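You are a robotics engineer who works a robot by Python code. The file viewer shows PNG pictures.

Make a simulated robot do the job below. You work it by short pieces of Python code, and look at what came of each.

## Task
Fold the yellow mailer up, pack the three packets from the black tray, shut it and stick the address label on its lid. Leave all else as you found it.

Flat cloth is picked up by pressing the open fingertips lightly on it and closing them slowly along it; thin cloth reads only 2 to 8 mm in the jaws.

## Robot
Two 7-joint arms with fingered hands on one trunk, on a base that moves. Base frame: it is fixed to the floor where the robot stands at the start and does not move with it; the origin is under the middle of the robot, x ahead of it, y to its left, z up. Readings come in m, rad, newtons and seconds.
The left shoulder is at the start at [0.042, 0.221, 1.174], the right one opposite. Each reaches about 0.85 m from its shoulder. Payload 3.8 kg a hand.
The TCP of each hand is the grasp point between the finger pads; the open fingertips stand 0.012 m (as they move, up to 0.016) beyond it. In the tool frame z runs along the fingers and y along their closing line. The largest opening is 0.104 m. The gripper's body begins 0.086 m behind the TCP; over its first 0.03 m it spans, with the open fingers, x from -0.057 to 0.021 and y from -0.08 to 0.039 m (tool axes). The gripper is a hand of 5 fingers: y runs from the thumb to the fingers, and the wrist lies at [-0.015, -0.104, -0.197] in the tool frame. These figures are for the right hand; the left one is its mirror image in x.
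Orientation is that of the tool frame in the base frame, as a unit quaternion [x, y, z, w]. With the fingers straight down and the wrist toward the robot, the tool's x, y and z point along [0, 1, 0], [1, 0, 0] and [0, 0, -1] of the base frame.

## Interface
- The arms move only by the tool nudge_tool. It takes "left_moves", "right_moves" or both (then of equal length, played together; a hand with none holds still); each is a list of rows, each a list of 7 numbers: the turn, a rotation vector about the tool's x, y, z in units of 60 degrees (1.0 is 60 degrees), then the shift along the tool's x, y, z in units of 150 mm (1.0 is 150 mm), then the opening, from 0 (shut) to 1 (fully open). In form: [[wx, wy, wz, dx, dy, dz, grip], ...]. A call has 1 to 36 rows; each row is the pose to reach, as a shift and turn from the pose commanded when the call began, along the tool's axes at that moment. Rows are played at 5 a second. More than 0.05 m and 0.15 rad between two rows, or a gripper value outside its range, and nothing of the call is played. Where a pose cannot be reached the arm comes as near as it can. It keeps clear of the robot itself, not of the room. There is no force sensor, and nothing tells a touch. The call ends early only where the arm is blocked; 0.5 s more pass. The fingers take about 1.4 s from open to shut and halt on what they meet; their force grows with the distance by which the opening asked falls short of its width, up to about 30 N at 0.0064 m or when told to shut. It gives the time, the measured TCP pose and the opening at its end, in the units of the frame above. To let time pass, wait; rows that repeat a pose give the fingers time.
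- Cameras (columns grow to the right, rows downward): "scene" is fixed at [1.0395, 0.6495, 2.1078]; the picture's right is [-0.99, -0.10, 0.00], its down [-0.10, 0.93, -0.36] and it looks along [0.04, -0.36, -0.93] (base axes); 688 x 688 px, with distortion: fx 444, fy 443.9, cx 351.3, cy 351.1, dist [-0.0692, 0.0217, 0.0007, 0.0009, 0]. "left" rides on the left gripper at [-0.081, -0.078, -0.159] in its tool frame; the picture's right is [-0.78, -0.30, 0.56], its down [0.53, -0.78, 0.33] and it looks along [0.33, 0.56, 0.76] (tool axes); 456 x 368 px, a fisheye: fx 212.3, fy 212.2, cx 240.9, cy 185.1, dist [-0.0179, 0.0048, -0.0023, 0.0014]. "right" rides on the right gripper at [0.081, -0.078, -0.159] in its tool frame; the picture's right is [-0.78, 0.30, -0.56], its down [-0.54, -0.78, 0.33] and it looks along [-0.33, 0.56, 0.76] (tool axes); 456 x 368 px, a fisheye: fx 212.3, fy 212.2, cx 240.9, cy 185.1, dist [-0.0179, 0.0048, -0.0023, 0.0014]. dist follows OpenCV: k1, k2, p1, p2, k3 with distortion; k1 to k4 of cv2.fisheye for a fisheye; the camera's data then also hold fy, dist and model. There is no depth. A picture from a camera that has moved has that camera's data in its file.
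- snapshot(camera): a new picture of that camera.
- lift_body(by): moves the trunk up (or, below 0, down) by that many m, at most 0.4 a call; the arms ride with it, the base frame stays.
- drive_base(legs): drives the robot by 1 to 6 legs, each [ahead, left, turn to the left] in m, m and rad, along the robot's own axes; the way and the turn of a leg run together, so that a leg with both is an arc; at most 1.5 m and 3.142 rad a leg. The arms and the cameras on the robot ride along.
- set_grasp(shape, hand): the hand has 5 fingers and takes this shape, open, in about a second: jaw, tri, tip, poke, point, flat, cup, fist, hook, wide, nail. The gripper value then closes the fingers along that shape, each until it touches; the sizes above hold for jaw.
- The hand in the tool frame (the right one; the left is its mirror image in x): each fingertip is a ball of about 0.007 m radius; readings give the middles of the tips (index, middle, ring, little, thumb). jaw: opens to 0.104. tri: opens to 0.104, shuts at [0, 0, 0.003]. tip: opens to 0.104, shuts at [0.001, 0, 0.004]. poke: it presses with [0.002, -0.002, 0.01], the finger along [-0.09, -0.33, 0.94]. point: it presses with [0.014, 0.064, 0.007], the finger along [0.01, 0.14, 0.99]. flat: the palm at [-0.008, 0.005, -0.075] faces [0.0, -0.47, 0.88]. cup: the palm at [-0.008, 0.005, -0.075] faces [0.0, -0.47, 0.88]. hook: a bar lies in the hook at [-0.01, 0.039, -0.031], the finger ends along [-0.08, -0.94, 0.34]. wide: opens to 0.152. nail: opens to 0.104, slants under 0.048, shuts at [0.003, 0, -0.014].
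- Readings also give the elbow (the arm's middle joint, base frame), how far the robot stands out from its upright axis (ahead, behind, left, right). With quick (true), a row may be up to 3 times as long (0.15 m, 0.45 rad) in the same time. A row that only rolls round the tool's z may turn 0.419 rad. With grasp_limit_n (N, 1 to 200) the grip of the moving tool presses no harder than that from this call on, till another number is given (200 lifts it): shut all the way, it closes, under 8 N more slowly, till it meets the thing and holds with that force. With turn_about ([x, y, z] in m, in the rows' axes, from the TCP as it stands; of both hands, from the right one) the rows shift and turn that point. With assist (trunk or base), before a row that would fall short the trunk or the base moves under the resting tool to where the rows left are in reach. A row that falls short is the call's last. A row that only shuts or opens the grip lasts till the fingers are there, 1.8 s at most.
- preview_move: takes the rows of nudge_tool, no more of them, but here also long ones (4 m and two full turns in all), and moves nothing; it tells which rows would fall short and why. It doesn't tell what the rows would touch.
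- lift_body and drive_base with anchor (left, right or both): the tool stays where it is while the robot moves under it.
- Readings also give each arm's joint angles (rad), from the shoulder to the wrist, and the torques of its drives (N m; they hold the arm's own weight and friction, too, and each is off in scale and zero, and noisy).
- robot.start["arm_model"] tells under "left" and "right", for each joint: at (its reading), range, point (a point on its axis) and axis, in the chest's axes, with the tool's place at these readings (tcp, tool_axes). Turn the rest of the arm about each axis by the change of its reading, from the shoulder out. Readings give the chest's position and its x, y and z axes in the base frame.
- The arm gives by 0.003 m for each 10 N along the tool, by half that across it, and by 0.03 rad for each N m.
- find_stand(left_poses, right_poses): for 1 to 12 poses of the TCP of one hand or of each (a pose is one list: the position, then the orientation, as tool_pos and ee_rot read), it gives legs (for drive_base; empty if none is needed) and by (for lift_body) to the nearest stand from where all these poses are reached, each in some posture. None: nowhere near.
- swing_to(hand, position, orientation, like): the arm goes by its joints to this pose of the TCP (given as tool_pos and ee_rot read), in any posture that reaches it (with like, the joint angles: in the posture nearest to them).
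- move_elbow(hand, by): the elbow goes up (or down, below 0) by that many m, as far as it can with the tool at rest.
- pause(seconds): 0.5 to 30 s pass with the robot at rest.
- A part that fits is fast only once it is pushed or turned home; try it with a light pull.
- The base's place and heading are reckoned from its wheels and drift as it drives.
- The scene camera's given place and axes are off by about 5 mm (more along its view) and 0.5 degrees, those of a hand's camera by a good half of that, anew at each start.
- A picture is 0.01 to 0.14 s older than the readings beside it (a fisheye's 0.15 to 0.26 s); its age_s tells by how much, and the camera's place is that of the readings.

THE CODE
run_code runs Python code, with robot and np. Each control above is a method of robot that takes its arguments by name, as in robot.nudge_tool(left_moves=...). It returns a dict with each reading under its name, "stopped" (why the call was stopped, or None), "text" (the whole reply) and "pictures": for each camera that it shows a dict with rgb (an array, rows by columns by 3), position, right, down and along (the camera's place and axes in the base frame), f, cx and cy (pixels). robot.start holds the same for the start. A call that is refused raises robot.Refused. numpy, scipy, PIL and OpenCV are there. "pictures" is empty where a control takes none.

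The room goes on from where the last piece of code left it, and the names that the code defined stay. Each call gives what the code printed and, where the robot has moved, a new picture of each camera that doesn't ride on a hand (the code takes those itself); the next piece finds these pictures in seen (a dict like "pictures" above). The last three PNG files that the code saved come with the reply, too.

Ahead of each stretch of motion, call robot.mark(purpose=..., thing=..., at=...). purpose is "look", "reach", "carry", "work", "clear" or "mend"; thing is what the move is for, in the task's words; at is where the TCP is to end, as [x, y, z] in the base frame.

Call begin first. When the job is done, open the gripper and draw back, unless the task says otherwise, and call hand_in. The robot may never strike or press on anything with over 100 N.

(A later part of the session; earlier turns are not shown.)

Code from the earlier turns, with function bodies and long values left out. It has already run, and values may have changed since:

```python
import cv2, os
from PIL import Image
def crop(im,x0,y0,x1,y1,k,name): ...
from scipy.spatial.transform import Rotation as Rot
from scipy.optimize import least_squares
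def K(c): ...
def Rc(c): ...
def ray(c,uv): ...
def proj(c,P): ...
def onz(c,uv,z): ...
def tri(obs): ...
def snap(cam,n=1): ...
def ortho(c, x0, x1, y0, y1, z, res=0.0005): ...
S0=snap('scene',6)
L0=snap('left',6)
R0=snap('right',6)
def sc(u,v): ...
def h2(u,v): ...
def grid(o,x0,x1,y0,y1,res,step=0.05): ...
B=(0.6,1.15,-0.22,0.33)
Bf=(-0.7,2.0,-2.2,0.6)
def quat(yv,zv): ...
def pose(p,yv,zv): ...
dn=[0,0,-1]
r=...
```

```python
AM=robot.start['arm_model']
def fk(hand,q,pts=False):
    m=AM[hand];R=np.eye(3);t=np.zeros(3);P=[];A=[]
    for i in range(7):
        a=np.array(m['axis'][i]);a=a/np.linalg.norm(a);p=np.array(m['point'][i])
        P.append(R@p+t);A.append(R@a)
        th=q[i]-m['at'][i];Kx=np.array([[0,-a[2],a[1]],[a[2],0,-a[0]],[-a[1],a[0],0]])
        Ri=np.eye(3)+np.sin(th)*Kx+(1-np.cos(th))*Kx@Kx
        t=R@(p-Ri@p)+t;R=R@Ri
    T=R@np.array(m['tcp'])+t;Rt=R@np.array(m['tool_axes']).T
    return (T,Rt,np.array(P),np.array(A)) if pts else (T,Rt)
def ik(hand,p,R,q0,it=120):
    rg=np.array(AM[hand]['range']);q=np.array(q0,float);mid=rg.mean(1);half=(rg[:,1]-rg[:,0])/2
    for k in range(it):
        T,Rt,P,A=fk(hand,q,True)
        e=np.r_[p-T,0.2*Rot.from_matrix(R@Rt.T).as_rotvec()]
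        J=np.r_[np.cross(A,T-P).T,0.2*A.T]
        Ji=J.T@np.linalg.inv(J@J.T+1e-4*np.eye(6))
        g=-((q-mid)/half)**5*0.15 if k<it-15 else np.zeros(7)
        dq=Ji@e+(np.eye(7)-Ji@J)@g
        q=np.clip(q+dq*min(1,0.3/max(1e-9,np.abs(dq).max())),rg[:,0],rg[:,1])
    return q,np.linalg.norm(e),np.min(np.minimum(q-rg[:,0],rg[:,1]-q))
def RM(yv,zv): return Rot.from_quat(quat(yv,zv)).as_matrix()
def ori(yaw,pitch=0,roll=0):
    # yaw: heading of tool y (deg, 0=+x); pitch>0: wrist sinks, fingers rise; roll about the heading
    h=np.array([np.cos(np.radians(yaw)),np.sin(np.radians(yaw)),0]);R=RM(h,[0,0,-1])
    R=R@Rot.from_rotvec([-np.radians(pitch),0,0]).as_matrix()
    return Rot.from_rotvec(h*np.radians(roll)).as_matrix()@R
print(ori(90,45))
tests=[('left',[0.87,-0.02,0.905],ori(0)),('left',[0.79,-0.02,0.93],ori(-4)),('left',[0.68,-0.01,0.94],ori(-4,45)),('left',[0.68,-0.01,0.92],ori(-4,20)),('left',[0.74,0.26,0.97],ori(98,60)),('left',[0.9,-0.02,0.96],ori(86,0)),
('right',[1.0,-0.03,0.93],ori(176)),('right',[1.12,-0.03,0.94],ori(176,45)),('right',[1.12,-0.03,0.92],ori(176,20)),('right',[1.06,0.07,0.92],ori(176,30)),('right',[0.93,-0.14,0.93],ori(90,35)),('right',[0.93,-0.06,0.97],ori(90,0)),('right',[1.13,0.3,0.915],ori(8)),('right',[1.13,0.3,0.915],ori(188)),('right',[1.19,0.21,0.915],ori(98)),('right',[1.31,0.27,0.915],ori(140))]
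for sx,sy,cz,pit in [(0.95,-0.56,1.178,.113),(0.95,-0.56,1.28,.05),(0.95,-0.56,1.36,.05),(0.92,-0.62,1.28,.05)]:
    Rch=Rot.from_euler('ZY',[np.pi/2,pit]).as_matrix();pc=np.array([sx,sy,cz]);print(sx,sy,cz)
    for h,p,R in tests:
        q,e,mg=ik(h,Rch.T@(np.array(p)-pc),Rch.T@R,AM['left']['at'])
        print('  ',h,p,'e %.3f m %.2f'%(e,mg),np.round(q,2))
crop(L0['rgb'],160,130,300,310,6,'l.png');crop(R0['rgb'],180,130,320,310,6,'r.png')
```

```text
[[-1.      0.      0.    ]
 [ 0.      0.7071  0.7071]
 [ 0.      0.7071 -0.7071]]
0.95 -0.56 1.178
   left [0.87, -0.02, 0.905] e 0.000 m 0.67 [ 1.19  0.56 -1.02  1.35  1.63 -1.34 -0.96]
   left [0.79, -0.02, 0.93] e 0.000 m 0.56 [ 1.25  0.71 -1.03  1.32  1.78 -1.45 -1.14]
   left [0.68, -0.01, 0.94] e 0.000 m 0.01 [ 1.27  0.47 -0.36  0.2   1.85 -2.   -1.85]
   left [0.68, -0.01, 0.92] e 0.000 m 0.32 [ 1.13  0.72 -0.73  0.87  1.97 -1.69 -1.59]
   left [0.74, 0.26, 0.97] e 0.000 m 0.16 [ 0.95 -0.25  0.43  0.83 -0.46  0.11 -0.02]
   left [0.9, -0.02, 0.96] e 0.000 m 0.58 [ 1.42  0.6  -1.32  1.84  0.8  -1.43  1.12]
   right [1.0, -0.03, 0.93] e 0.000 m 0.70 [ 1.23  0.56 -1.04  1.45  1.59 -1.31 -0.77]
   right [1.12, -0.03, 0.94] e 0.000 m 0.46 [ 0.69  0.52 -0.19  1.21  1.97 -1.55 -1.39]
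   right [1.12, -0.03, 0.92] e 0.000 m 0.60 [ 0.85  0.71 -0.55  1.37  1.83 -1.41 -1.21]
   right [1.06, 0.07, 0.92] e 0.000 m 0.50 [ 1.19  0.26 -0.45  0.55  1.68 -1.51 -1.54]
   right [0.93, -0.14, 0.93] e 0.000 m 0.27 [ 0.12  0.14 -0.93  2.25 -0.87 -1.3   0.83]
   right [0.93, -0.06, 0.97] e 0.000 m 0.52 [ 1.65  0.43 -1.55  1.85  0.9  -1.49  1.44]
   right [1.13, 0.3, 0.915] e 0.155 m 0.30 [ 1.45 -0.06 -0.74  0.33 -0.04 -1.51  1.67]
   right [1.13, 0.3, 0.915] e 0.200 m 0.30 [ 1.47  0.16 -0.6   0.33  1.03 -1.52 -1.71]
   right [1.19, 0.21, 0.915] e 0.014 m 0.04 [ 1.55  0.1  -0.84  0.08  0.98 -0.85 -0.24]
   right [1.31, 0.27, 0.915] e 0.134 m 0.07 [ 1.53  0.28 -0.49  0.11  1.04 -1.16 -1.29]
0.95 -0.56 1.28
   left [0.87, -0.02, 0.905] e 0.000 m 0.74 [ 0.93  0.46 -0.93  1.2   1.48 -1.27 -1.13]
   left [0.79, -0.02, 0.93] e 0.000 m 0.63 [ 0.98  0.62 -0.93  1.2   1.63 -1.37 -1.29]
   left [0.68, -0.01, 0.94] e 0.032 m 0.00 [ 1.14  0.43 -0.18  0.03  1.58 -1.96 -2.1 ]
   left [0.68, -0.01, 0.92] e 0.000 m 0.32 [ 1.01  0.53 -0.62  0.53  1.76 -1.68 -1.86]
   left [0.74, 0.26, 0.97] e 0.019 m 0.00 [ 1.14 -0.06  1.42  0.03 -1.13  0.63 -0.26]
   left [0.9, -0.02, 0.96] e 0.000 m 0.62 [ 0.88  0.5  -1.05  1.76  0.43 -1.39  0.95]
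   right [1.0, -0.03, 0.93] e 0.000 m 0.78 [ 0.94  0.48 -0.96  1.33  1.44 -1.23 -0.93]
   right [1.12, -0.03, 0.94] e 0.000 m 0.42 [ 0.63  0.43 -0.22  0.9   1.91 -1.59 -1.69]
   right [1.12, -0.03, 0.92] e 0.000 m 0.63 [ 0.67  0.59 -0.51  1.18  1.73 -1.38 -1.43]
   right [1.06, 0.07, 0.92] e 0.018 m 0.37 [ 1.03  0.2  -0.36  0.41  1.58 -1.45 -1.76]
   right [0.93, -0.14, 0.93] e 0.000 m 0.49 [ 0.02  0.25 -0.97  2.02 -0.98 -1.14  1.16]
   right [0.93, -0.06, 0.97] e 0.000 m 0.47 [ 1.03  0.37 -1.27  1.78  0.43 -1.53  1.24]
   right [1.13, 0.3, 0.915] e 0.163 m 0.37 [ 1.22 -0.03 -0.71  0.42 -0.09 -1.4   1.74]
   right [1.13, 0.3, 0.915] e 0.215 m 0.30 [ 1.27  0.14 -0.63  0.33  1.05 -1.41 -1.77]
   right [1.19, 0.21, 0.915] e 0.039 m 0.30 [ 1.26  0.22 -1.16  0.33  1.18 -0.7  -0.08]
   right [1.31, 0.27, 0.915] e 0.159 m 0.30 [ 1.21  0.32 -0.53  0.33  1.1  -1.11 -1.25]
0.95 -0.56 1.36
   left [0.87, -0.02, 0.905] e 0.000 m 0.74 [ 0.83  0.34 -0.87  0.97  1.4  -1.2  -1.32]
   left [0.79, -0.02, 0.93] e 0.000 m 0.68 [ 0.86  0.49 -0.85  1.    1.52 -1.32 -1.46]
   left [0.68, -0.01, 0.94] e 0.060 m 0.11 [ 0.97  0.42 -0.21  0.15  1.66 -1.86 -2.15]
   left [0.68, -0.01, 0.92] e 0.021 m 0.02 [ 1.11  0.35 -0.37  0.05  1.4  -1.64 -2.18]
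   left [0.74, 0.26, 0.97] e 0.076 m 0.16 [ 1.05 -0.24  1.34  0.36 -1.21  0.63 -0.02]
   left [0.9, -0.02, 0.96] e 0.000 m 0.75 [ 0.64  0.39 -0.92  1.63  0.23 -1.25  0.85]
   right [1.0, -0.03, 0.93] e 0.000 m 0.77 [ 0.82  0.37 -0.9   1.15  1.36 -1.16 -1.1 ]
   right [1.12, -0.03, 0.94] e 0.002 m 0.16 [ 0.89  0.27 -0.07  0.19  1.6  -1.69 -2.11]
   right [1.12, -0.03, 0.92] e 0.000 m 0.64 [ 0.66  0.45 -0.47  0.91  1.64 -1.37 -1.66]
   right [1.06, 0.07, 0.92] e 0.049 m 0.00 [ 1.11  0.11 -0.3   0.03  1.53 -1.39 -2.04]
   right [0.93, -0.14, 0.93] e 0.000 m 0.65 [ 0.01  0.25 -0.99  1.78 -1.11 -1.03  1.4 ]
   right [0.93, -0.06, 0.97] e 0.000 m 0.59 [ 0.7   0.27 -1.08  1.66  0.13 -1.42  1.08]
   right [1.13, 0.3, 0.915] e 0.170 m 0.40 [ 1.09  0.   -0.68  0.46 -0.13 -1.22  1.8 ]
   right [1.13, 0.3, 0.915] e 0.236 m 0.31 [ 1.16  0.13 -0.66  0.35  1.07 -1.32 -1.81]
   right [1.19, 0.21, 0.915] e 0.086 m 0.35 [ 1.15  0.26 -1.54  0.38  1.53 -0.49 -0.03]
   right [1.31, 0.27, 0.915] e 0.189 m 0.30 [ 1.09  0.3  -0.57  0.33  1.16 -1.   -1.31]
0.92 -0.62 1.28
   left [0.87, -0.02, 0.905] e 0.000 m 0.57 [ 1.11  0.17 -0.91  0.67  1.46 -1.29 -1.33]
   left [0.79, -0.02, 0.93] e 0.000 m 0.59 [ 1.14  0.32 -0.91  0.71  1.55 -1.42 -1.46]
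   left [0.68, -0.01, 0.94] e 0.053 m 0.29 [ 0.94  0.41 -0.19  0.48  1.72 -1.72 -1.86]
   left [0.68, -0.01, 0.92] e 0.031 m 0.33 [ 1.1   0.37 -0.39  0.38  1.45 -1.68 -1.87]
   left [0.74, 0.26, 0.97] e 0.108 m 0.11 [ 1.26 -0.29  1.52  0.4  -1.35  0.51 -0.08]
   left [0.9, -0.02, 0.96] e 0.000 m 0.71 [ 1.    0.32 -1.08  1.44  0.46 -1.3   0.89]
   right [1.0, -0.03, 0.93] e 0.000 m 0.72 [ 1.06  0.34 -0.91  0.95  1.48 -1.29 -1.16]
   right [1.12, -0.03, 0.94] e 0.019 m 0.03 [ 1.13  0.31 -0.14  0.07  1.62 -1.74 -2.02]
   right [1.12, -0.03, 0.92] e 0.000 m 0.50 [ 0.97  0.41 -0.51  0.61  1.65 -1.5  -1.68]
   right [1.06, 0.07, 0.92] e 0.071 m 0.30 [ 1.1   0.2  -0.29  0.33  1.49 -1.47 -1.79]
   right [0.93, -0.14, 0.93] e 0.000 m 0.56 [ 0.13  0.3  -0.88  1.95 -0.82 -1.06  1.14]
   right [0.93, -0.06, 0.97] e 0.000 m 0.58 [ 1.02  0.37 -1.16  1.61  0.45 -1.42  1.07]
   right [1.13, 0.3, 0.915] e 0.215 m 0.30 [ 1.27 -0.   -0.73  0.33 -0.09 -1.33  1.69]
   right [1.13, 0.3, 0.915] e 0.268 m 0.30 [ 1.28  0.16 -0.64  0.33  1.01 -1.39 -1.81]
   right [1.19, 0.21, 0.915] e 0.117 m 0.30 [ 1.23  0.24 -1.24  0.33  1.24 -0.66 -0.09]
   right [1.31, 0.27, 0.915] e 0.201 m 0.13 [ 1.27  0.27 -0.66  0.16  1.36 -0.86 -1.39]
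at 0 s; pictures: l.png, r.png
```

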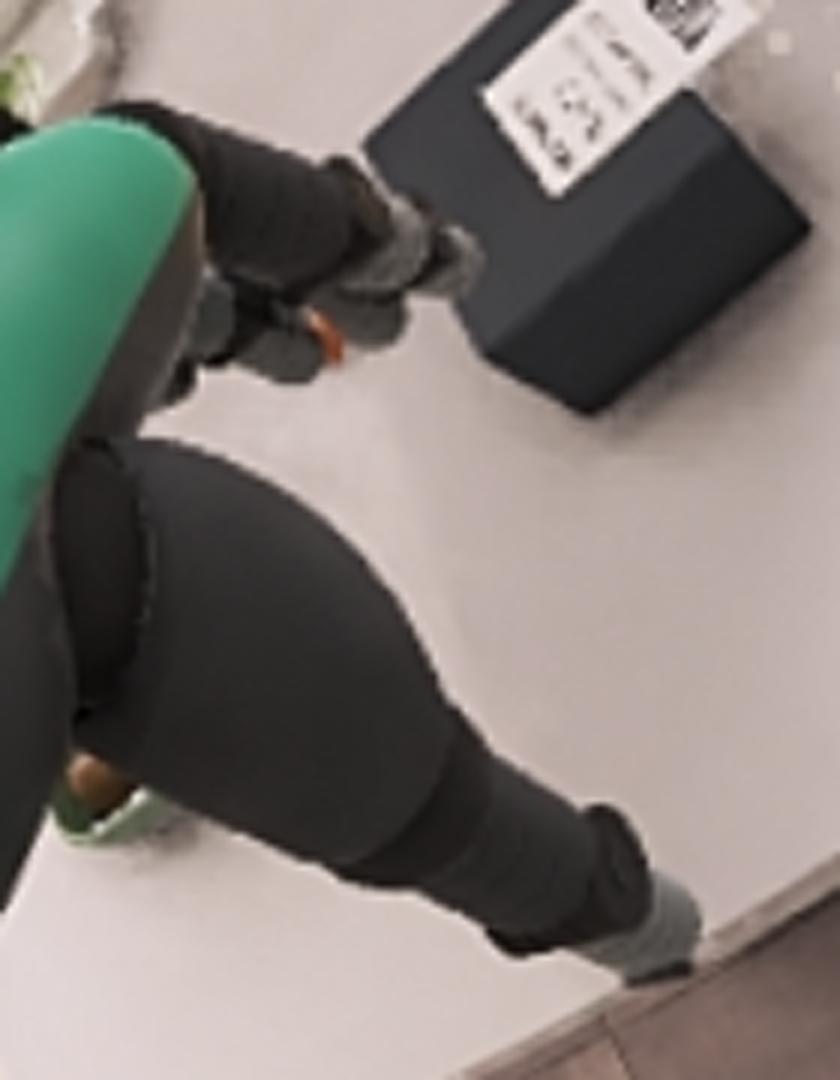

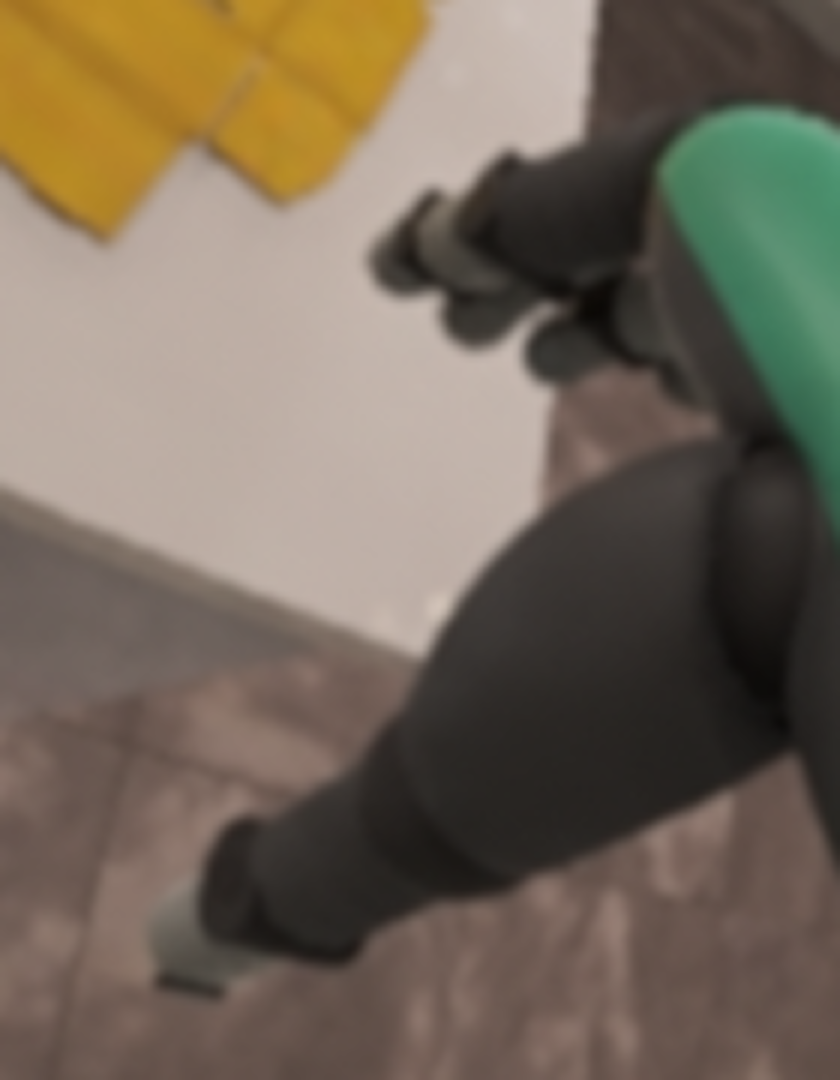

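```python
def leg(p0,p1):
    th=p1[2]-p0[2];c,s=np.cos(p0[2]),np.sin(p0[2]);d=np.array([[c,s],[-s,c]])@(np.array(p1[:2])-np.array(p0[:2]))
    if abs(th)<1e-4: return [float(d[0]),float(d[1]),0.]
    V=np.array([[np.sin(th),-(1-np.cos(th))],[1-np.cos(th),np.sin(th)]])/th
    v=np.linalg.solve(V,d);return [float(v[0]),float(v[1]),float(th)]
ST=robot.start
l1=leg(ST['robot x, y, heading'],[0.36,-0.76,np.radians(50)]);print(l1)
robot.mark(purpose='reach',thing='yellow mailer',at=[0.9,-0.05,1.13])
ST=robot.drive_base(legs=[l1]);print(ST['text'])
```

```text
[0.005966211157850016, -0.8652647164173775, 0.8766646259971648]
t: 5.1
left_tool_pos: [0.4402, -0.151, 1.1289]
left_ee_rot: [0.34, 0.94, -0.002, 0.0]
left_gripper_width: 0.1039
left_shape: jaw
left_fingertips: [[-0.0064, 0.0579, 0.0026], [0.0114, 0.0589, 0.0033], [0.0279, 0.0604, 0.0005], [0.043, 0.0572, -0.0192], [-0.0001, -0.0588, 0.0023]]
left_joint angles: [1.026, 0.771, -0.15, 1.873, 0.855, -1.937, 0.339]
left_joint torques: [11.93, 4.67, 4.97, 2.61, -0.13, 0.76, 0.01]
left_elbow: [0.182, -0.3102, 1.0711]
right_tool_pos: [0.7183, -0.4547, 1.1539]
right_ee_rot: [0.34, 0.94, 0.0, 0.0]
right_gripper_width: 0.1036
right_shape: jaw
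right_fingertips: [[0.0059, 0.0577, 0.003], [-0.0111, 0.0591, 0.0041], [-0.0276, 0.059, -0.0001], [-0.0431, 0.057, -0.0194], [-0.0007, -0.0593, 0.0026]]
right_joint angles: [1.787, 0.693, -1.126, 2.026, 1.229, -1.812, 1.199]
right_joint torques: [14.24, -0.8, 6.61, -1.45, -0.67, 0.25, -0.04]
right_elbow: [0.8412, -0.7853, 1.2099]
trunk travel left (down, up): [-0.25, 0.206]
robot x, y, heading: [0.3594, -0.7545, 0.877]
stands out: [0.591, 0.335, 0.498, 0.456]
chest position: [0.3613, -0.7517, 1.1787]
chest axes: [[0.6351, 0.7641, -0.113], [-0.7691, 0.6392, -0.0008], [0.0716, 0.0874, 0.9936]]
cut short: leg 1
at 5 s; pictures: scene
```

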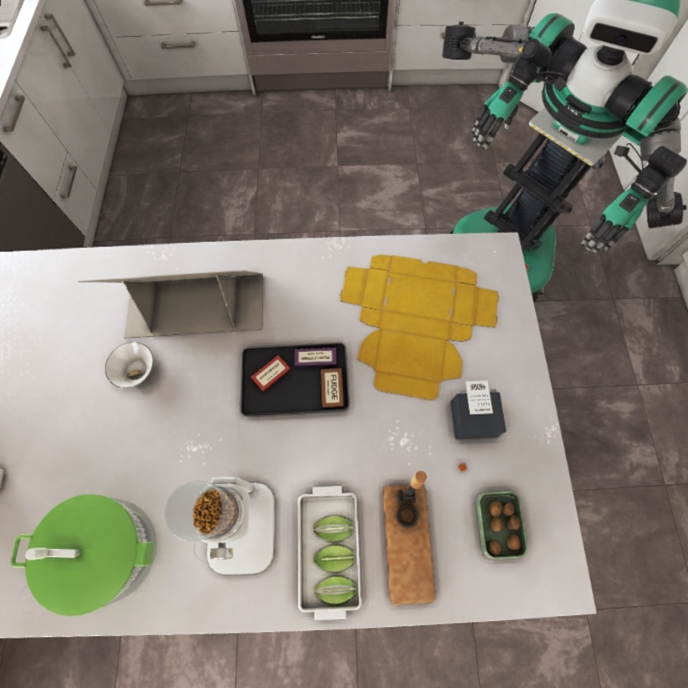

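```python
L1=snap('left',4);R1=snap('right',4)
l2=leg(ST['robot x, y, heading'],[0.90,-0.555,np.radians(90)]);print(l2)
ST=robot.drive_base(legs=[l2]);print(ST['text'])
L2=snap('left',6);R2=snap('right',6);S2=snap('scene',4)
crop(L2['rgb'],0,0,456,368,2,'l.png');crop(R2['rgb'],0,0,456,368,2,'r.png');crop(L1['rgb'],0,0,456,368,2,'a.png')
```

```text
[0.37896570255533324, -0.4495328613219929, 0.6937963267948966]
t: 8.9
left_tool_pos: [0.5917, -0.0413, 1.1312]
left_ee_rot: [0.01, 1.0, 0.0, 0.001]
left_gripper_width: 0.1039
left_shape: jaw
left_fingertips: [[-0.0064, 0.0579, 0.0026], [0.0114, 0.0589, 0.0033], [0.0279, 0.0604, 0.0005], [0.043, 0.0572, -0.0192], [-0.0001, -0.0588, 0.0023]]
left_joint angles: [1.026, 0.771, -0.15, 1.873, 0.855, -1.937, 0.339]
left_joint torques: [11.77, 4.63, 5.03, 3.27, -0.18, 0.78, 0.02]
left_elbow: [0.4894, -0.3244, 1.0679]
right_tool_pos: [0.998, -0.1049, 1.1556]
right_ee_rot: [0.011, 1.0, 0.001, 0.001]
right_gripper_width: 0.1036
right_shape: jaw
right_fingertips: [[0.0059, 0.0577, 0.003], [-0.0111, 0.0591, 0.0041], [-0.0276, 0.059, -0.0001], [-0.0431, 0.057, -0.0194], [-0.0007, -0.0593, 0.0026]]
right_joint angles: [1.787, 0.693, -1.126, 2.026, 1.229, -1.812, 1.199]
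right_joint torques: [13.99, -0.22, 6.65, -1.0, -0.75, 0.28, 0.02]
right_elbow: [1.2973, -0.2874, 1.2101]
trunk travel left (down, up): [-0.25, 0.206]
robot x, y, heading: [0.9099, -0.5659, 1.547]
stands out: [0.59, 0.361, 0.498, 0.457]
chest position: [0.9051, -0.5581, 1.1778]
chest axes: [[0.0202, 0.9935, -0.112], [-0.9998, 0.0202, -0.0007], [0.0015, 0.1119, 0.9937]]
at 9 s; pictures: scene, l.png, r.png, a.png
```

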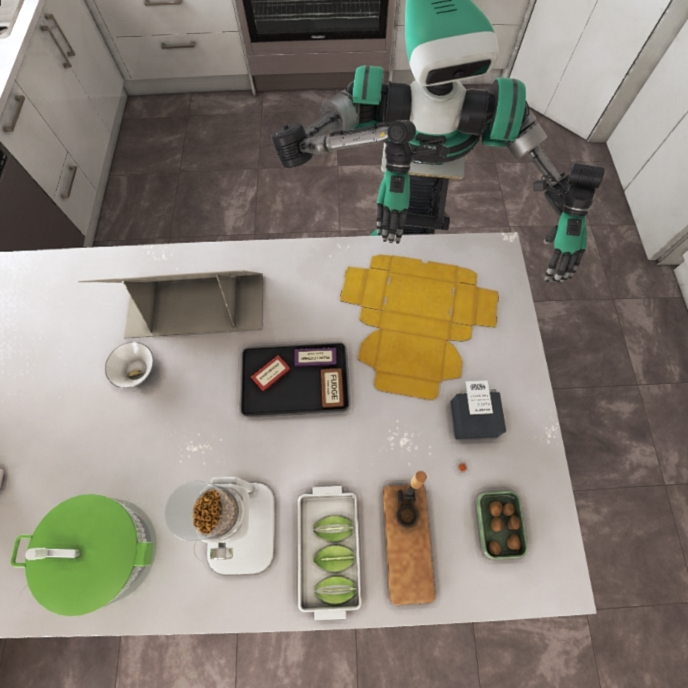

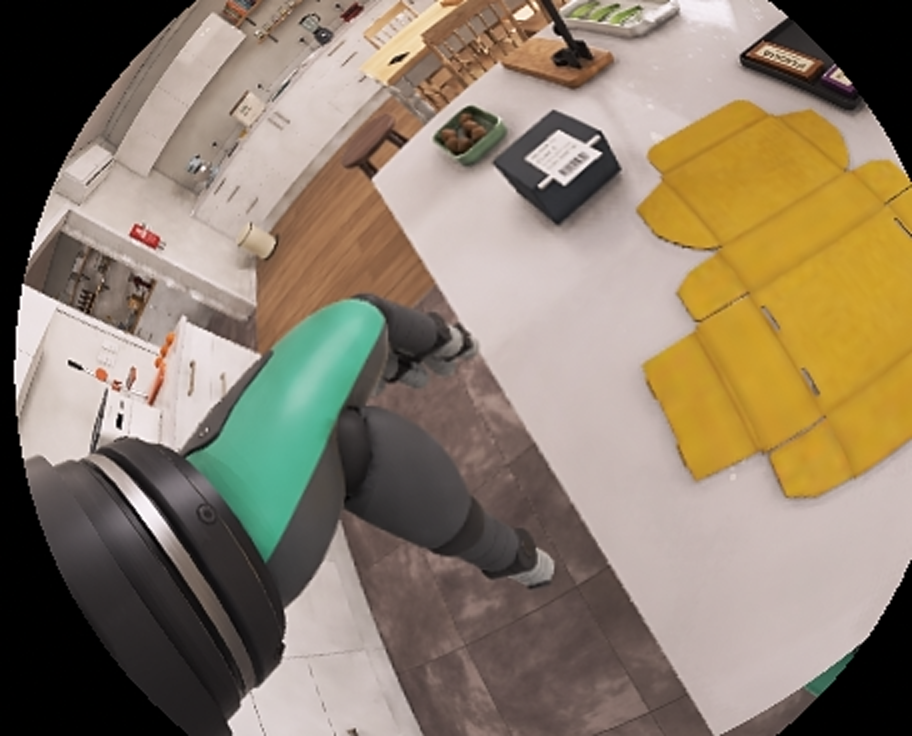

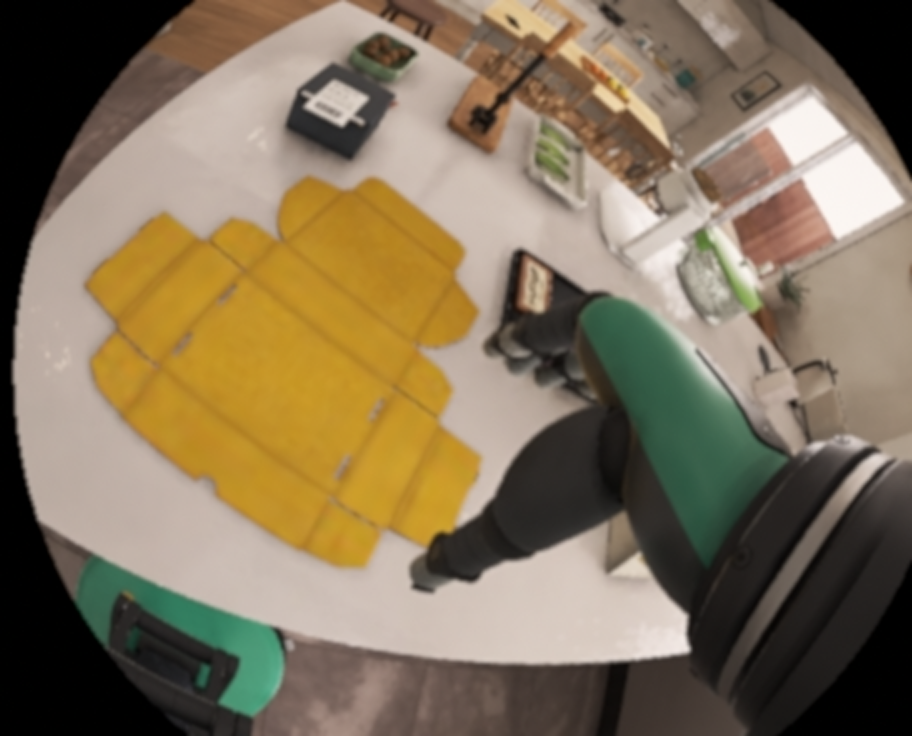

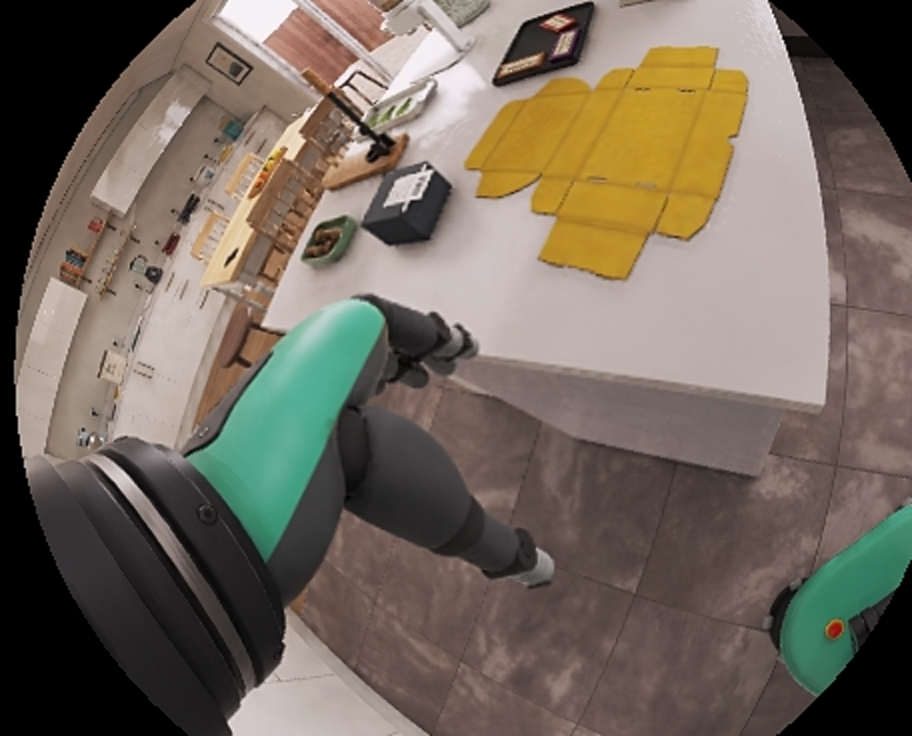

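```python
B=(0.62,1.18,-0.22,0.34)
def orthoR(c,B,z,res=0.0005):
    # robot's view: right = +x, up = +y
    xs=np.arange(B[0],B[1],res); ys=np.arange(B[3],B[2],-res)
    X,Y=np.meshgrid(xs,ys)
    uv=proj(c,np.stack([X.ravel(),Y.ravel(),np.full(X.size,z)],1)).reshape(X.shape+(2,)).astype(np.float32)
    return cv2.remap(c['rgb'],uv[...,0],uv[...,1],cv2.INTER_CUBIC)
def gridR(o,B,res=0.0005,step=0.05):
    o=o.copy()
    for x in np.arange(np.ceil(B[0]/step)*step,B[1],step):
        cc=int(round((x-B[0])/res)); cv2.putText(o,'%.2f'%x,(cc-15,14),0,0.4,(255,0,0),1)
        for y in np.arange(np.ceil(B[2]/step)*step,B[3],step):
            r=int(round((B[3]-y)/res)); cv2.circle(o,(cc,r),1,(255,0,0),-1)
    for y in np.arange(np.ceil(B[2]/step)*step,B[3],step):
        r=int(round((B[3]-y)/res)); cv2.putText(o,'%.2f'%y,(2,r+4),0,0.4,(255,0,0),1)
    return o
Image.fromarray(gridR(orthoR(L2,B,0.898),B)).save('l.png')
Image.fromarray(gridR(orthoR(R2,B,0.898),B)).save('r.png')
Image.fromarray(gridR(orthoR(S0,B,0.898),B)).save('a.png')
```

```text
at 9 s; pictures: l.png, r.png, a.png
```

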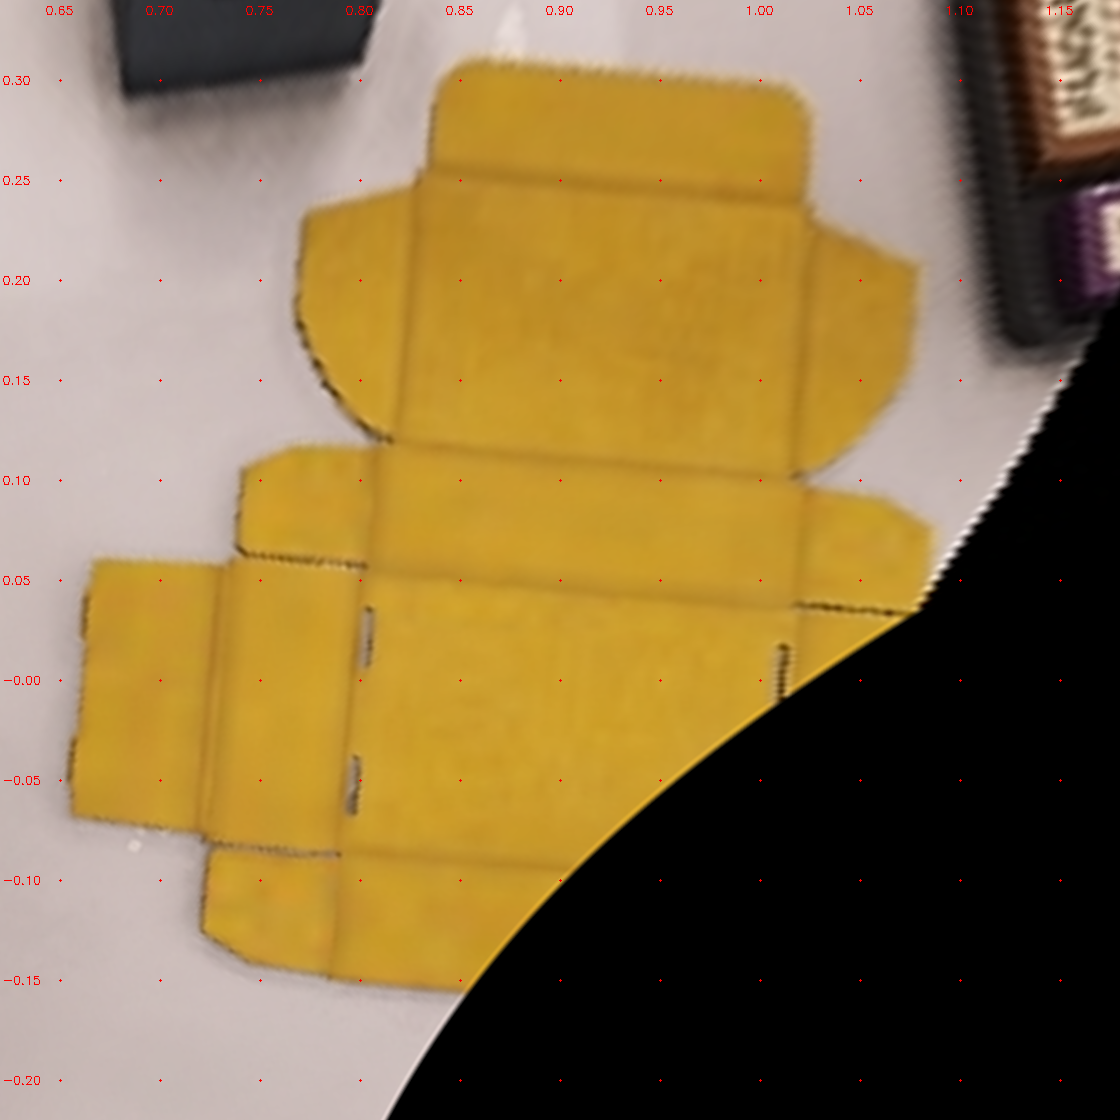

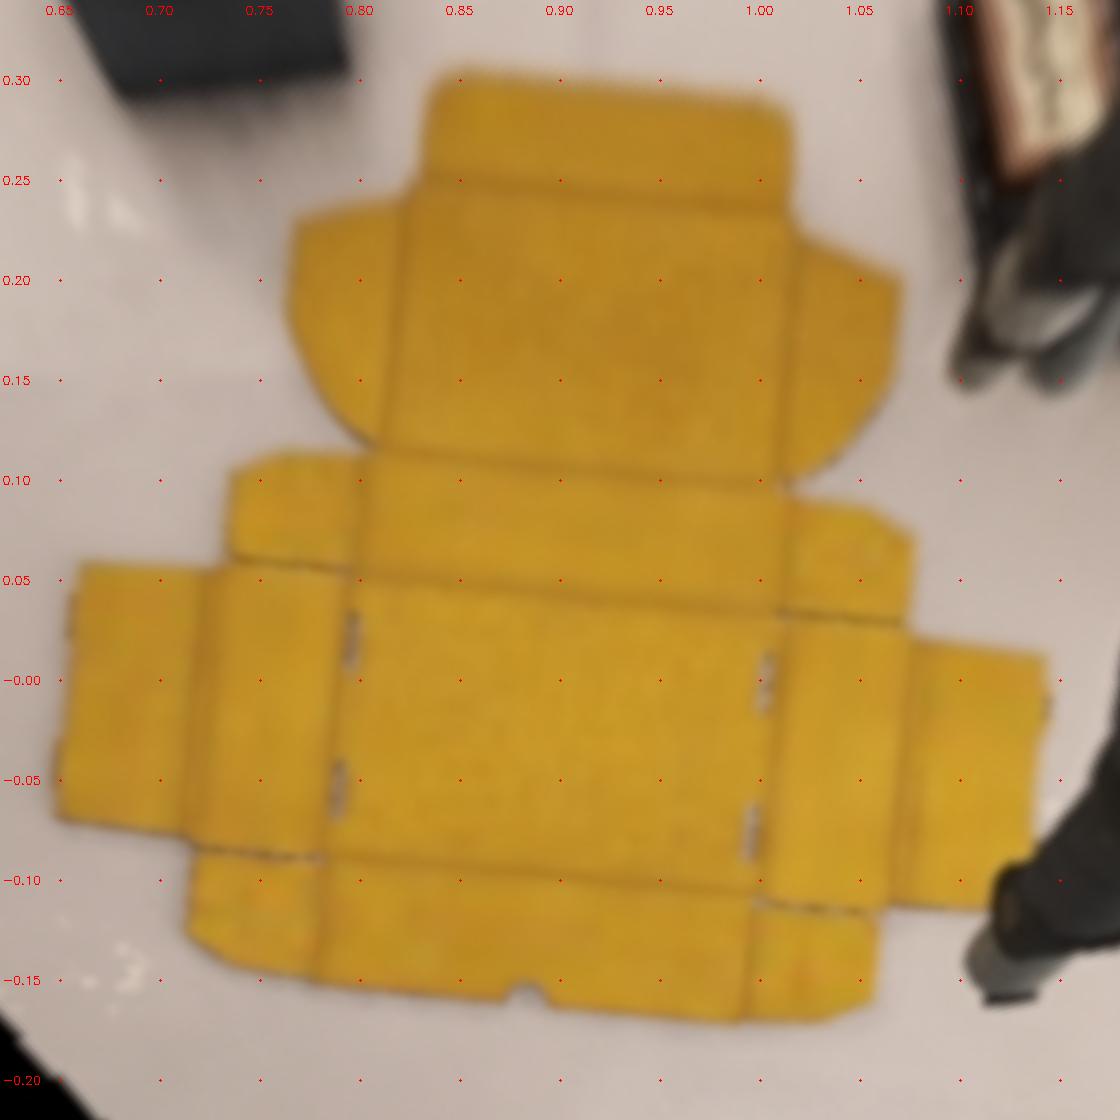

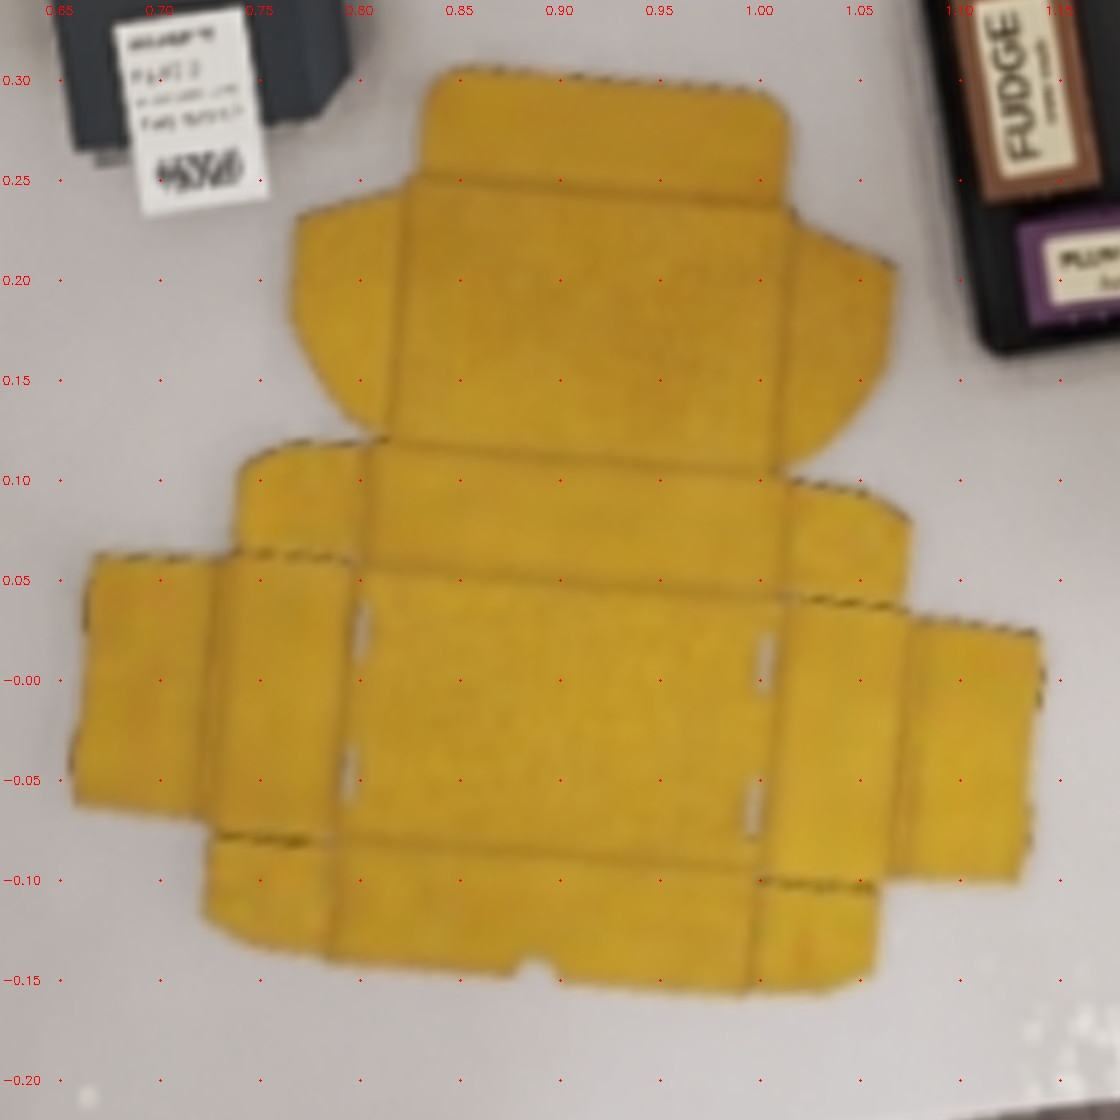

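```python
def px2w(p): return np.array([B[0]+p[0]*0.0005,B[3]-p[1]*0.0005])
F={'inLb':(80,562),'inLf':(56,820),'earLb':(250,462),'earLf':(195,940),'dustL':(296,218),'tuckL':(440,78),'tuckR':(783,102),'dustR':(903,273),'vL':(372,450),'vR':(792,490),'earRb':(900,522),'inRb':(1046,657),'earRf':(860,1008),'notch':(528,990),'s1':(352,640),'s2':(339,788),'s3':(767,682),'s4':(752,830),'cLb':(226,566),'cLf':(192,840),'cRb':(912,632),'cRf':(882,910),'nL':(410,195),'nR':(797,225)}
Fw={k:px2w(v) for k,v in F.items()}
def yel(o):
    o=o.astype(np.float32);return cv2.GaussianBlur((o[...,0]-o[...,2])/(o[...,0]+o[...,2]+20),(0,0),2.0)
T=yel(orthoR(R2,B,0.898))
views={'S':S0,'L0':L0,'R0':R0,'L1':L1,'R1':R1,'L2':L2,'R2':R2}
OBS={}
for vn,c in views.items():
    o=orthoR(c,B,0.898);Y=yel(o);OBS[vn]={}
    for k,(u,v) in F.items():
        h=34;s=40
        t=T[v-h:v+h+1,u-h:u+h+1];Yp=cv2.copyMakeBorder(Y,100,100,100,100,cv2.BORDER_REPLICATE)
        w=Yp[v+100-h-s:v+100+h+s+1,u+100-h-s:u+100+h+s+1]
        m=cv2.matchTemplate(w,t,cv2.TM_CCOEFF_NORMED);_,mx,_,loc=cv2.minMaxLoc(m)
        uu,vv=u+loc[0]-s,v+loc[1]-s
        if mx>(0.6 if k[0]=='s' else 0.93) and o[max(vv-h,0):vv+h,max(uu-h,0):uu+h].max(2).min()>12:
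            OBS[vn][k]=proj(c,np.r_[px2w((uu,vv)),0.898])[0]
    print(vn,len(OBS[vn]))
def corr(c,e,drift=None):
    c=dict(c);R=Rc(c);p=c['position']+R@e[:3];R=R@Rot.from_rotvec(e[3:6]).as_matrix()
    if drift is not None:
        D=Rot.from_rotvec([0,0,drift[2]]).as_matrix();o=np.array([0.9,0,0]);p=D@(p-o)+o+np.r_[drift[:2],0];R=D@R
    c['position']=p;c['right'],c['down'],c['along']=R.T;return c
keys=list(F)
def unpack(x): return x[:6],x[6:12],x[12:18],x[18:21],x[21:24],x[24:].reshape(-1,3)
def cams(x):
    eS,eL,eR,d0,d1,P=unpack(x)
    return {'S':corr(S0,eS,d0),'L0':corr(L0,eL,d0),'R0':corr(R0,eR,d0),'L1':corr(L1,eL,d1),'R1':corr(R1,eR,d1),'L2':corr(L2,eL),'R2':corr(R2,eR)}
def res(x):
    eS,eL,eR,d0,d1,P=unpack(x);C=cams(x);r=[]
    for vn in OBS:
        ks=list(OBS[vn])
        if ks: r.append(((proj(C[vn],P[[keys.index(k) for k in ks]])-np.array([OBS[vn][k] for k in ks]))/0.3).ravel())
    r+= [eS/np.r_[.004,.004,.007,[.006]*3],eL/np.r_[[.002]*3,[.004]*3],eR/np.r_[[.002]*3,[.004]*3],d0/[.02,.02,.02],d1/[.02,.02,.02]]
    return np.concatenate(r)
x0=np.r_[np.zeros(24),np.array([np.r_[Fw[k],0.898] for k in keys]).ravel()]
sol=least_squares(res,x0,loss='soft_l1');eS,eL,eR,d0,d1,P=unpack(sol.x)
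print(eS,eL,eR,d0,d1,np.sqrt(np.mean(sol.fun**2)))
for k,p in zip(keys,P): print(k,p,sum(k in OBS[v] for v in OBS))
```

```text
S 24
L0 24
R0 23
L1 23
R1 22
L2 17
R2 24
[ 0.0025 -0.0003 -0.0059  0.0054  0.0031  0.0017] [-0.0012  0.0002  0.0003  0.0009  0.0001  0.0002] [0.0004 0.0004 0.001  0.0088 0.0042 0.0009] [ 0.0049 -0.0023 -0.0078] [ 0.0058  0.0003 -0.0046] 1.025044635533545
inLb [0.665  0.0578 0.9063] 7
inLf [ 0.6537 -0.0688  0.9057] 7
earLb [0.7482 0.1075 0.9064] 7
earLf [ 0.7223 -0.1271  0.9057] 7
dustL [0.7699 0.2276 0.907 ] 7
tuckL [0.8412 0.2969 0.9085] 7
tuckR [1.0102 0.2856 0.9085] 7
dustR [1.0689 0.2015 0.9089] 7
vL [0.8067 0.1143 0.9062] 6
vR [1.0155 0.0951 0.9067] 6
earRb [1.0678 0.0789 0.9077] 7
inRb [1.139 0.013 0.908] 6
earRf [ 1.0476 -0.159   0.9073] 6
notch [ 0.8855 -0.151   0.9064] 6
s1 [0.7989 0.0208 0.906 ] 7
s2 [ 0.7927 -0.0521  0.9062] 7
s3 [1.0026 0.001  0.9047] 6
s4 [ 0.9954 -0.0718  0.9048] 4
cLb [0.736  0.0567 0.9061] 7
cLf [ 0.7204 -0.0784  0.906 ] 7
cRb [1.0735 0.0254 0.9063] 6
cRf [ 1.0592 -0.1113  0.906 ] 6
nL [0.8251 0.2405 0.9065] 7
nR [1.0172 0.2259 0.9071] 7
at 9 s; pictures: none, as the robot has not moved
```

```python
from scipy.spatial.transform import Slerp
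CMD={h:[np.array(ST[h+'_tool_pos'],float),Rot.from_quat(ST[h+'_ee_rot']).as_matrix(),1.0] for h in('left','right')}
BO=np.array([0.8975,-0.0255,0.902]);BA_=-5.4
def RB(): return Rot.from_euler('z',BA_,degrees=True).as_matrix()
def W(u,v,w): return BO+RB()@np.array([u,v,w],float)
def Wb(p): return (np.array(p)-BO)@RB()
def O(yaw,pitch=0,roll=0): return ori(yaw+BA_,pitch,roll)
def seg(a,b,n=None,ds=0.04,da=0.135,ease=True,tip=None):
    # a,b = [p,R,g]; tip: tool point that moves straight
    ang=np.linalg.norm(Rot.from_matrix(a[1].T@b[1]).as_rotvec());d=np.linalg.norm(b[0]-a[0])
    if n is None:
        n=max(1,int(np.ceil(max(d/ds,ang/da))))
        if ease and n>2: n+=2
    if ease and n>3:
        w=np.ones(n);w[0]=w[-1]=0.45;
        if n>6: w[1]=w[-2]=0.8
        s=np.cumsum(w)/w.sum()
    else: s=np.arange(1,n+1)/n
    rv=Rot.from_matrix(a[1].T@b[1]).as_rotvec();out=[];tp=np.zeros(3) if tip is None else np.array(tip)
    for t in s:
        R=a[1]@Rot.from_rotvec(rv*t).as_matrix()
        out.append([(a[0]+a[1]@tp)*(1-t)+(b[0]+b[1]@tp)*t-R@tp,R,a[2]*(1-t)+b[2]*t])
    return out
def path(hand,wps,**kw):
    out=[];a=CMD[hand]
    for b in wps:
        out+=seg(a,b,**kw);a=b
    return out
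def rows(hand,ps):
    p0,R0_,_=CMD[hand]
    return [[float(x) for x in np.r_[Rot.from_matrix(R0_.T@R).as_rotvec()/np.radians(60),R0_.T@(p-p0)/0.15,np.clip(g,0,1)]] for p,R,g in ps]
def meas(h): return np.array(ST[h+'_tool_pos']),Rot.from_quat(ST[h+'_ee_rot']).as_matrix()
def pad(l,r):
    if l and r:
        n=max(len(l),len(r));l=l+[l[-1]]*(n-len(l));r=r+[r[-1]]*(n-len(r))
    return l,r
def prev(left=None,right=None):
    left,right=pad(left,right);kw={}
    if left: kw['left_moves']=rows('left',left)
    if right: kw['right_moves']=rows('right',right)
    print(robot.preview_move(**kw)['text'])
def report():
    for h in('left','right'):
        p,R=meas(h)
        print(h,'box',Wb(p),'err',RB().T@(p-CMD[h][0]),'rot',RB().T@Rot.from_matrix(R@CMD[h][1].T).as_rotvec(),'w',ST[h+'_gripper_width'],'q',ST[h+'_joint angles'],'tq',ST[h+'_joint torques'])
def go(left=None,right=None,quiet=False,**kw):
    global ST
    left,right=pad(left,right)
    if left: kw['left_moves']=rows('left',left)
    if right: kw['right_moves']=rows('right',right)
    ST=robot.nudge_tool(**kw)
    if left: CMD['left']=list(left[-1])
    if right: CMD['right']=list(right[-1])
    extra=[ln for ln in ST['text'].split('\n') if not ln.startswith(('t:','left_','right_','trunk travel','robot x','stands out','chest '))]
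    if ST['stopped'] or extra: print('STOPPED:',ST['stopped'],extra)
    if not quiet: print('t',ST['t']);report()
    return ST
def at_tip(P,R,tip,g): return [np.array(P)-R@np.array(tip),R,g]
def mark(purpose,thing,p): robot.mark(purpose=purpose,thing=thing,at=[float(a) for a in p])
# thumb geometry from the left camera, in the tool frame
def toolcam(c,h):
    p,R=meas(h);c=dict(c);c['position']=R.T@(c['position']-p)
    for k in('right','down','along'): c[k]=R.T@c[k]
    return c
tc=toolcam(corr(L2,eL),'left');print(proj(tc,ST['left_fingertips']))
def onx(c,uv,x):
    d=ray(c,uv);t=(x-c['position'][0])/d[:,0];return c['position']+d*t[:,None]
print(onx(tc,[(270,285.5),(269.2,292.3),(260,274)],0.0))
TH=np.array([0,-0.0593,0.0026])
pl=seg(CMD['left'],[W(-0.04,-0.012,0.06),O(0),1.0],n=16)
pr=seg(CMD['right'],at_tip(W(0.065,-0.16,0.05),O(90,35),TH,1.0),n=16)
prev(pl,pr)
o=cv2.resize(L2['rgb'][250:305,235:295],None,fx=16,fy=16,interpolation=cv2.INTER_CUBIC)
o=(255*(o/255.)**0.6).astype(np.uint8)
for q in proj(tc,ST['left_fingertips']): cv2.circle(o,tuple(((q-[235,250]+.5)*16).astype(int)),4,(255,0,0),-1)
Image.fromarray(o).save('l.png')
```

```text
[[234.229  173.4708]
 [221.8766 182.0462]
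 [209.0627 188.1194]
 [187.6935 191.9271]
 [267.7633 283.8001]]
[[ 0.     -0.0606  0.0054]
 [ 0.     -0.0663 -0.0004]
 [ 0.     -0.0495 -0.0047]]
every row is in reach
left fingertips at the last pose, as now bent (base frame): [[0.914, -0.044, 0.959], [0.916, -0.027, 0.958], [0.919, -0.01, 0.962], [0.918, 0.005, 0.981], [0.798, -0.027, 0.96]]
right fingertips at the last pose, as now bent (base frame): [[0.95, -0.094, 1.018], [0.967, -0.094, 1.018], [0.984, -0.098, 1.021], [0.998, -0.112, 1.035], [0.947, -0.191, 0.952]]
at 9 s; pictures: scene, l.png
```

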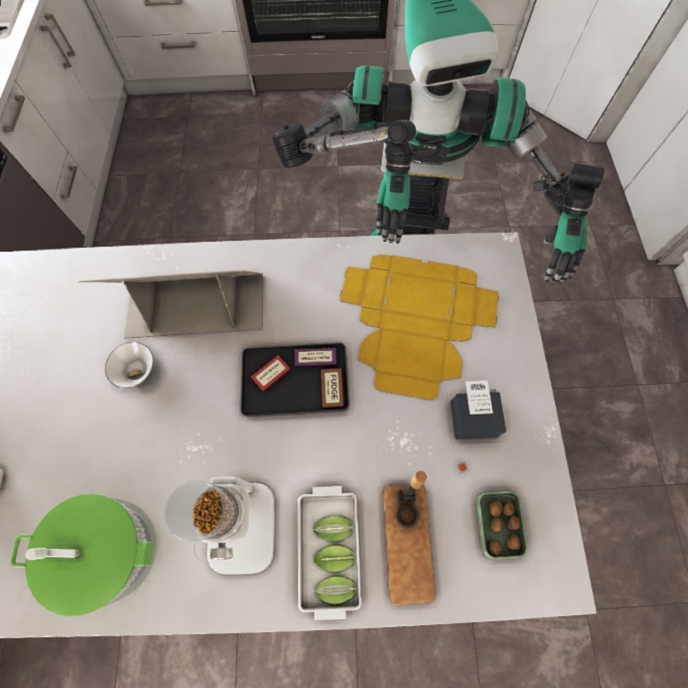

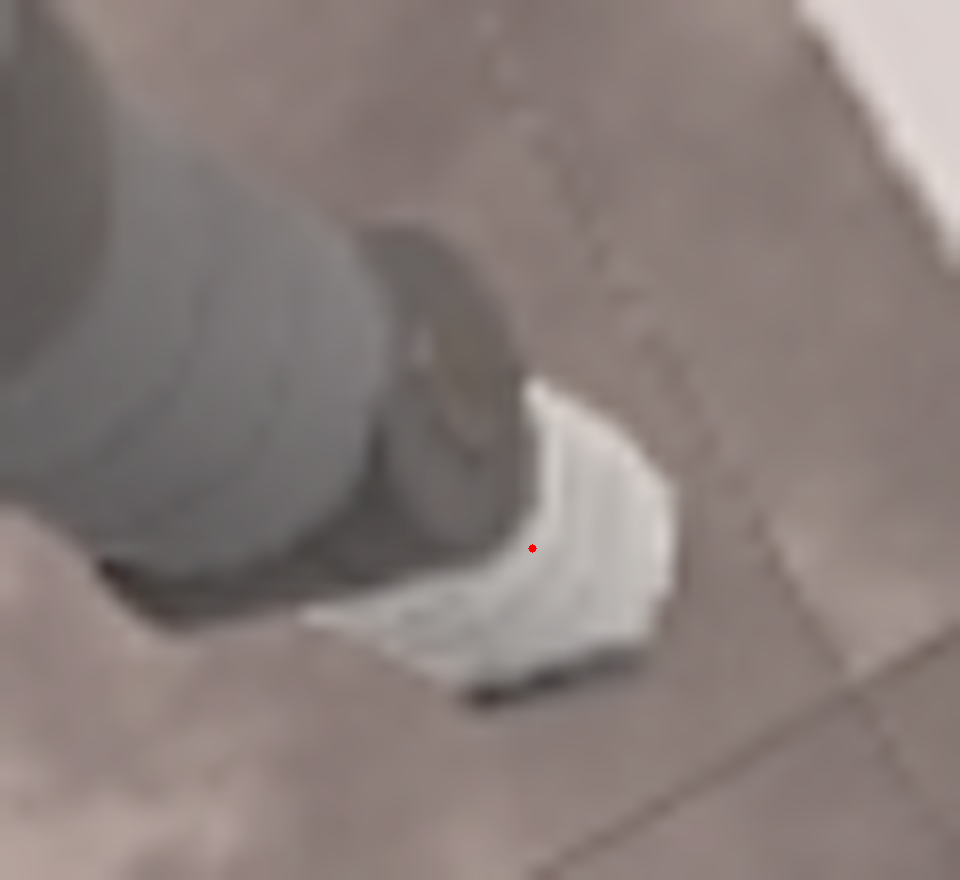

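```python
tgt=at_tip(W(0.065,-0.165,0.035),O(90,25),[0,-0.03,-0.008],0.42)
mark('reach','yellow mailer',tgt[0])
ST=robot.set_grasp(shape='nail',hand='right');print(ST['right_fingertips'],ST['right_gripper_width'])
CAL=[]
def look(n=4,save=True):
    global Lc,Rc_,Sc,Lr,Rr
    Lr=snap('left',n);Rr=snap('right',n);Sr=snap('scene',2)
    Lc=corr(Lr,eL);Rc_=corr(Rr,eR);Sc=corr(Sr,eS,d0)
    if save:
        g=lambda im:(255*(im/255.)**0.8).astype(np.uint8)
        crop(g(Lr['rgb']),0,0,456,368,2.4,'l.png');crop(g(Rr['rgb']),0,0,456,368,2.4,'r.png');crop(g(Sr['rgb']),300,190,550,440,4,'a.png')
pl=seg(CMD['left'],[W(-0.04,-0.012,0.05),O(0),1.0],n=16)
pr=seg(CMD['right'],tgt,n=16)
go(pl,pr);print(ST['right_fingertips'])
look(6);L3,R3=Lr,Rr
```

```text
[[-0.0001, 0.0578, 0.001], [-0.0091, -0.0039, -0.0427], [-0.0246, -0.0074, -0.0503], [-0.0356, -0.009, -0.0559], [-0.0007, -0.0593, 0.0026]] 0.0978
STOPPED: None ["left joints allow a turn about the tool's z of: [1.92, -2.094]", "right joints allow a turn about the tool's z of: [0.175, -0.349]"]
t 13.5
left box [-0.0384 -0.0119  0.0496] err [ 0.0016  0.0001 -0.0004] rot [-0.0042 -0.0016 -0.002 ] w 0.1039 q [1.058, 0.368, -0.639, 1.408, 1.368, -1.653, -0.918] tq [14.47, 1.14, 5.42, 4.81, 0.59, 0.53, -0.03]
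right box [ 0.0646 -0.1333  0.0394] err [-0.0004  0.0011 -0.001 ] rot [ 0.0017 -0.0015 -0.0004] w 0.0433 q [1.452, 0.576, -1.775, 2.438, 0.159, -1.887, 1.817] tq [11.2, 0.45, 5.73, 2.16, -1.08, -0.14, 0.0]
[[0.0008, 0.0277, -0.0137], [-0.0092, -0.0041, -0.0469], [-0.025, -0.0062, -0.0544], [-0.0365, -0.0078, -0.0621], [0.0011, -0.0304, -0.0151]]
at 14 s; pictures: scene, l.png, r.png, a.png
```

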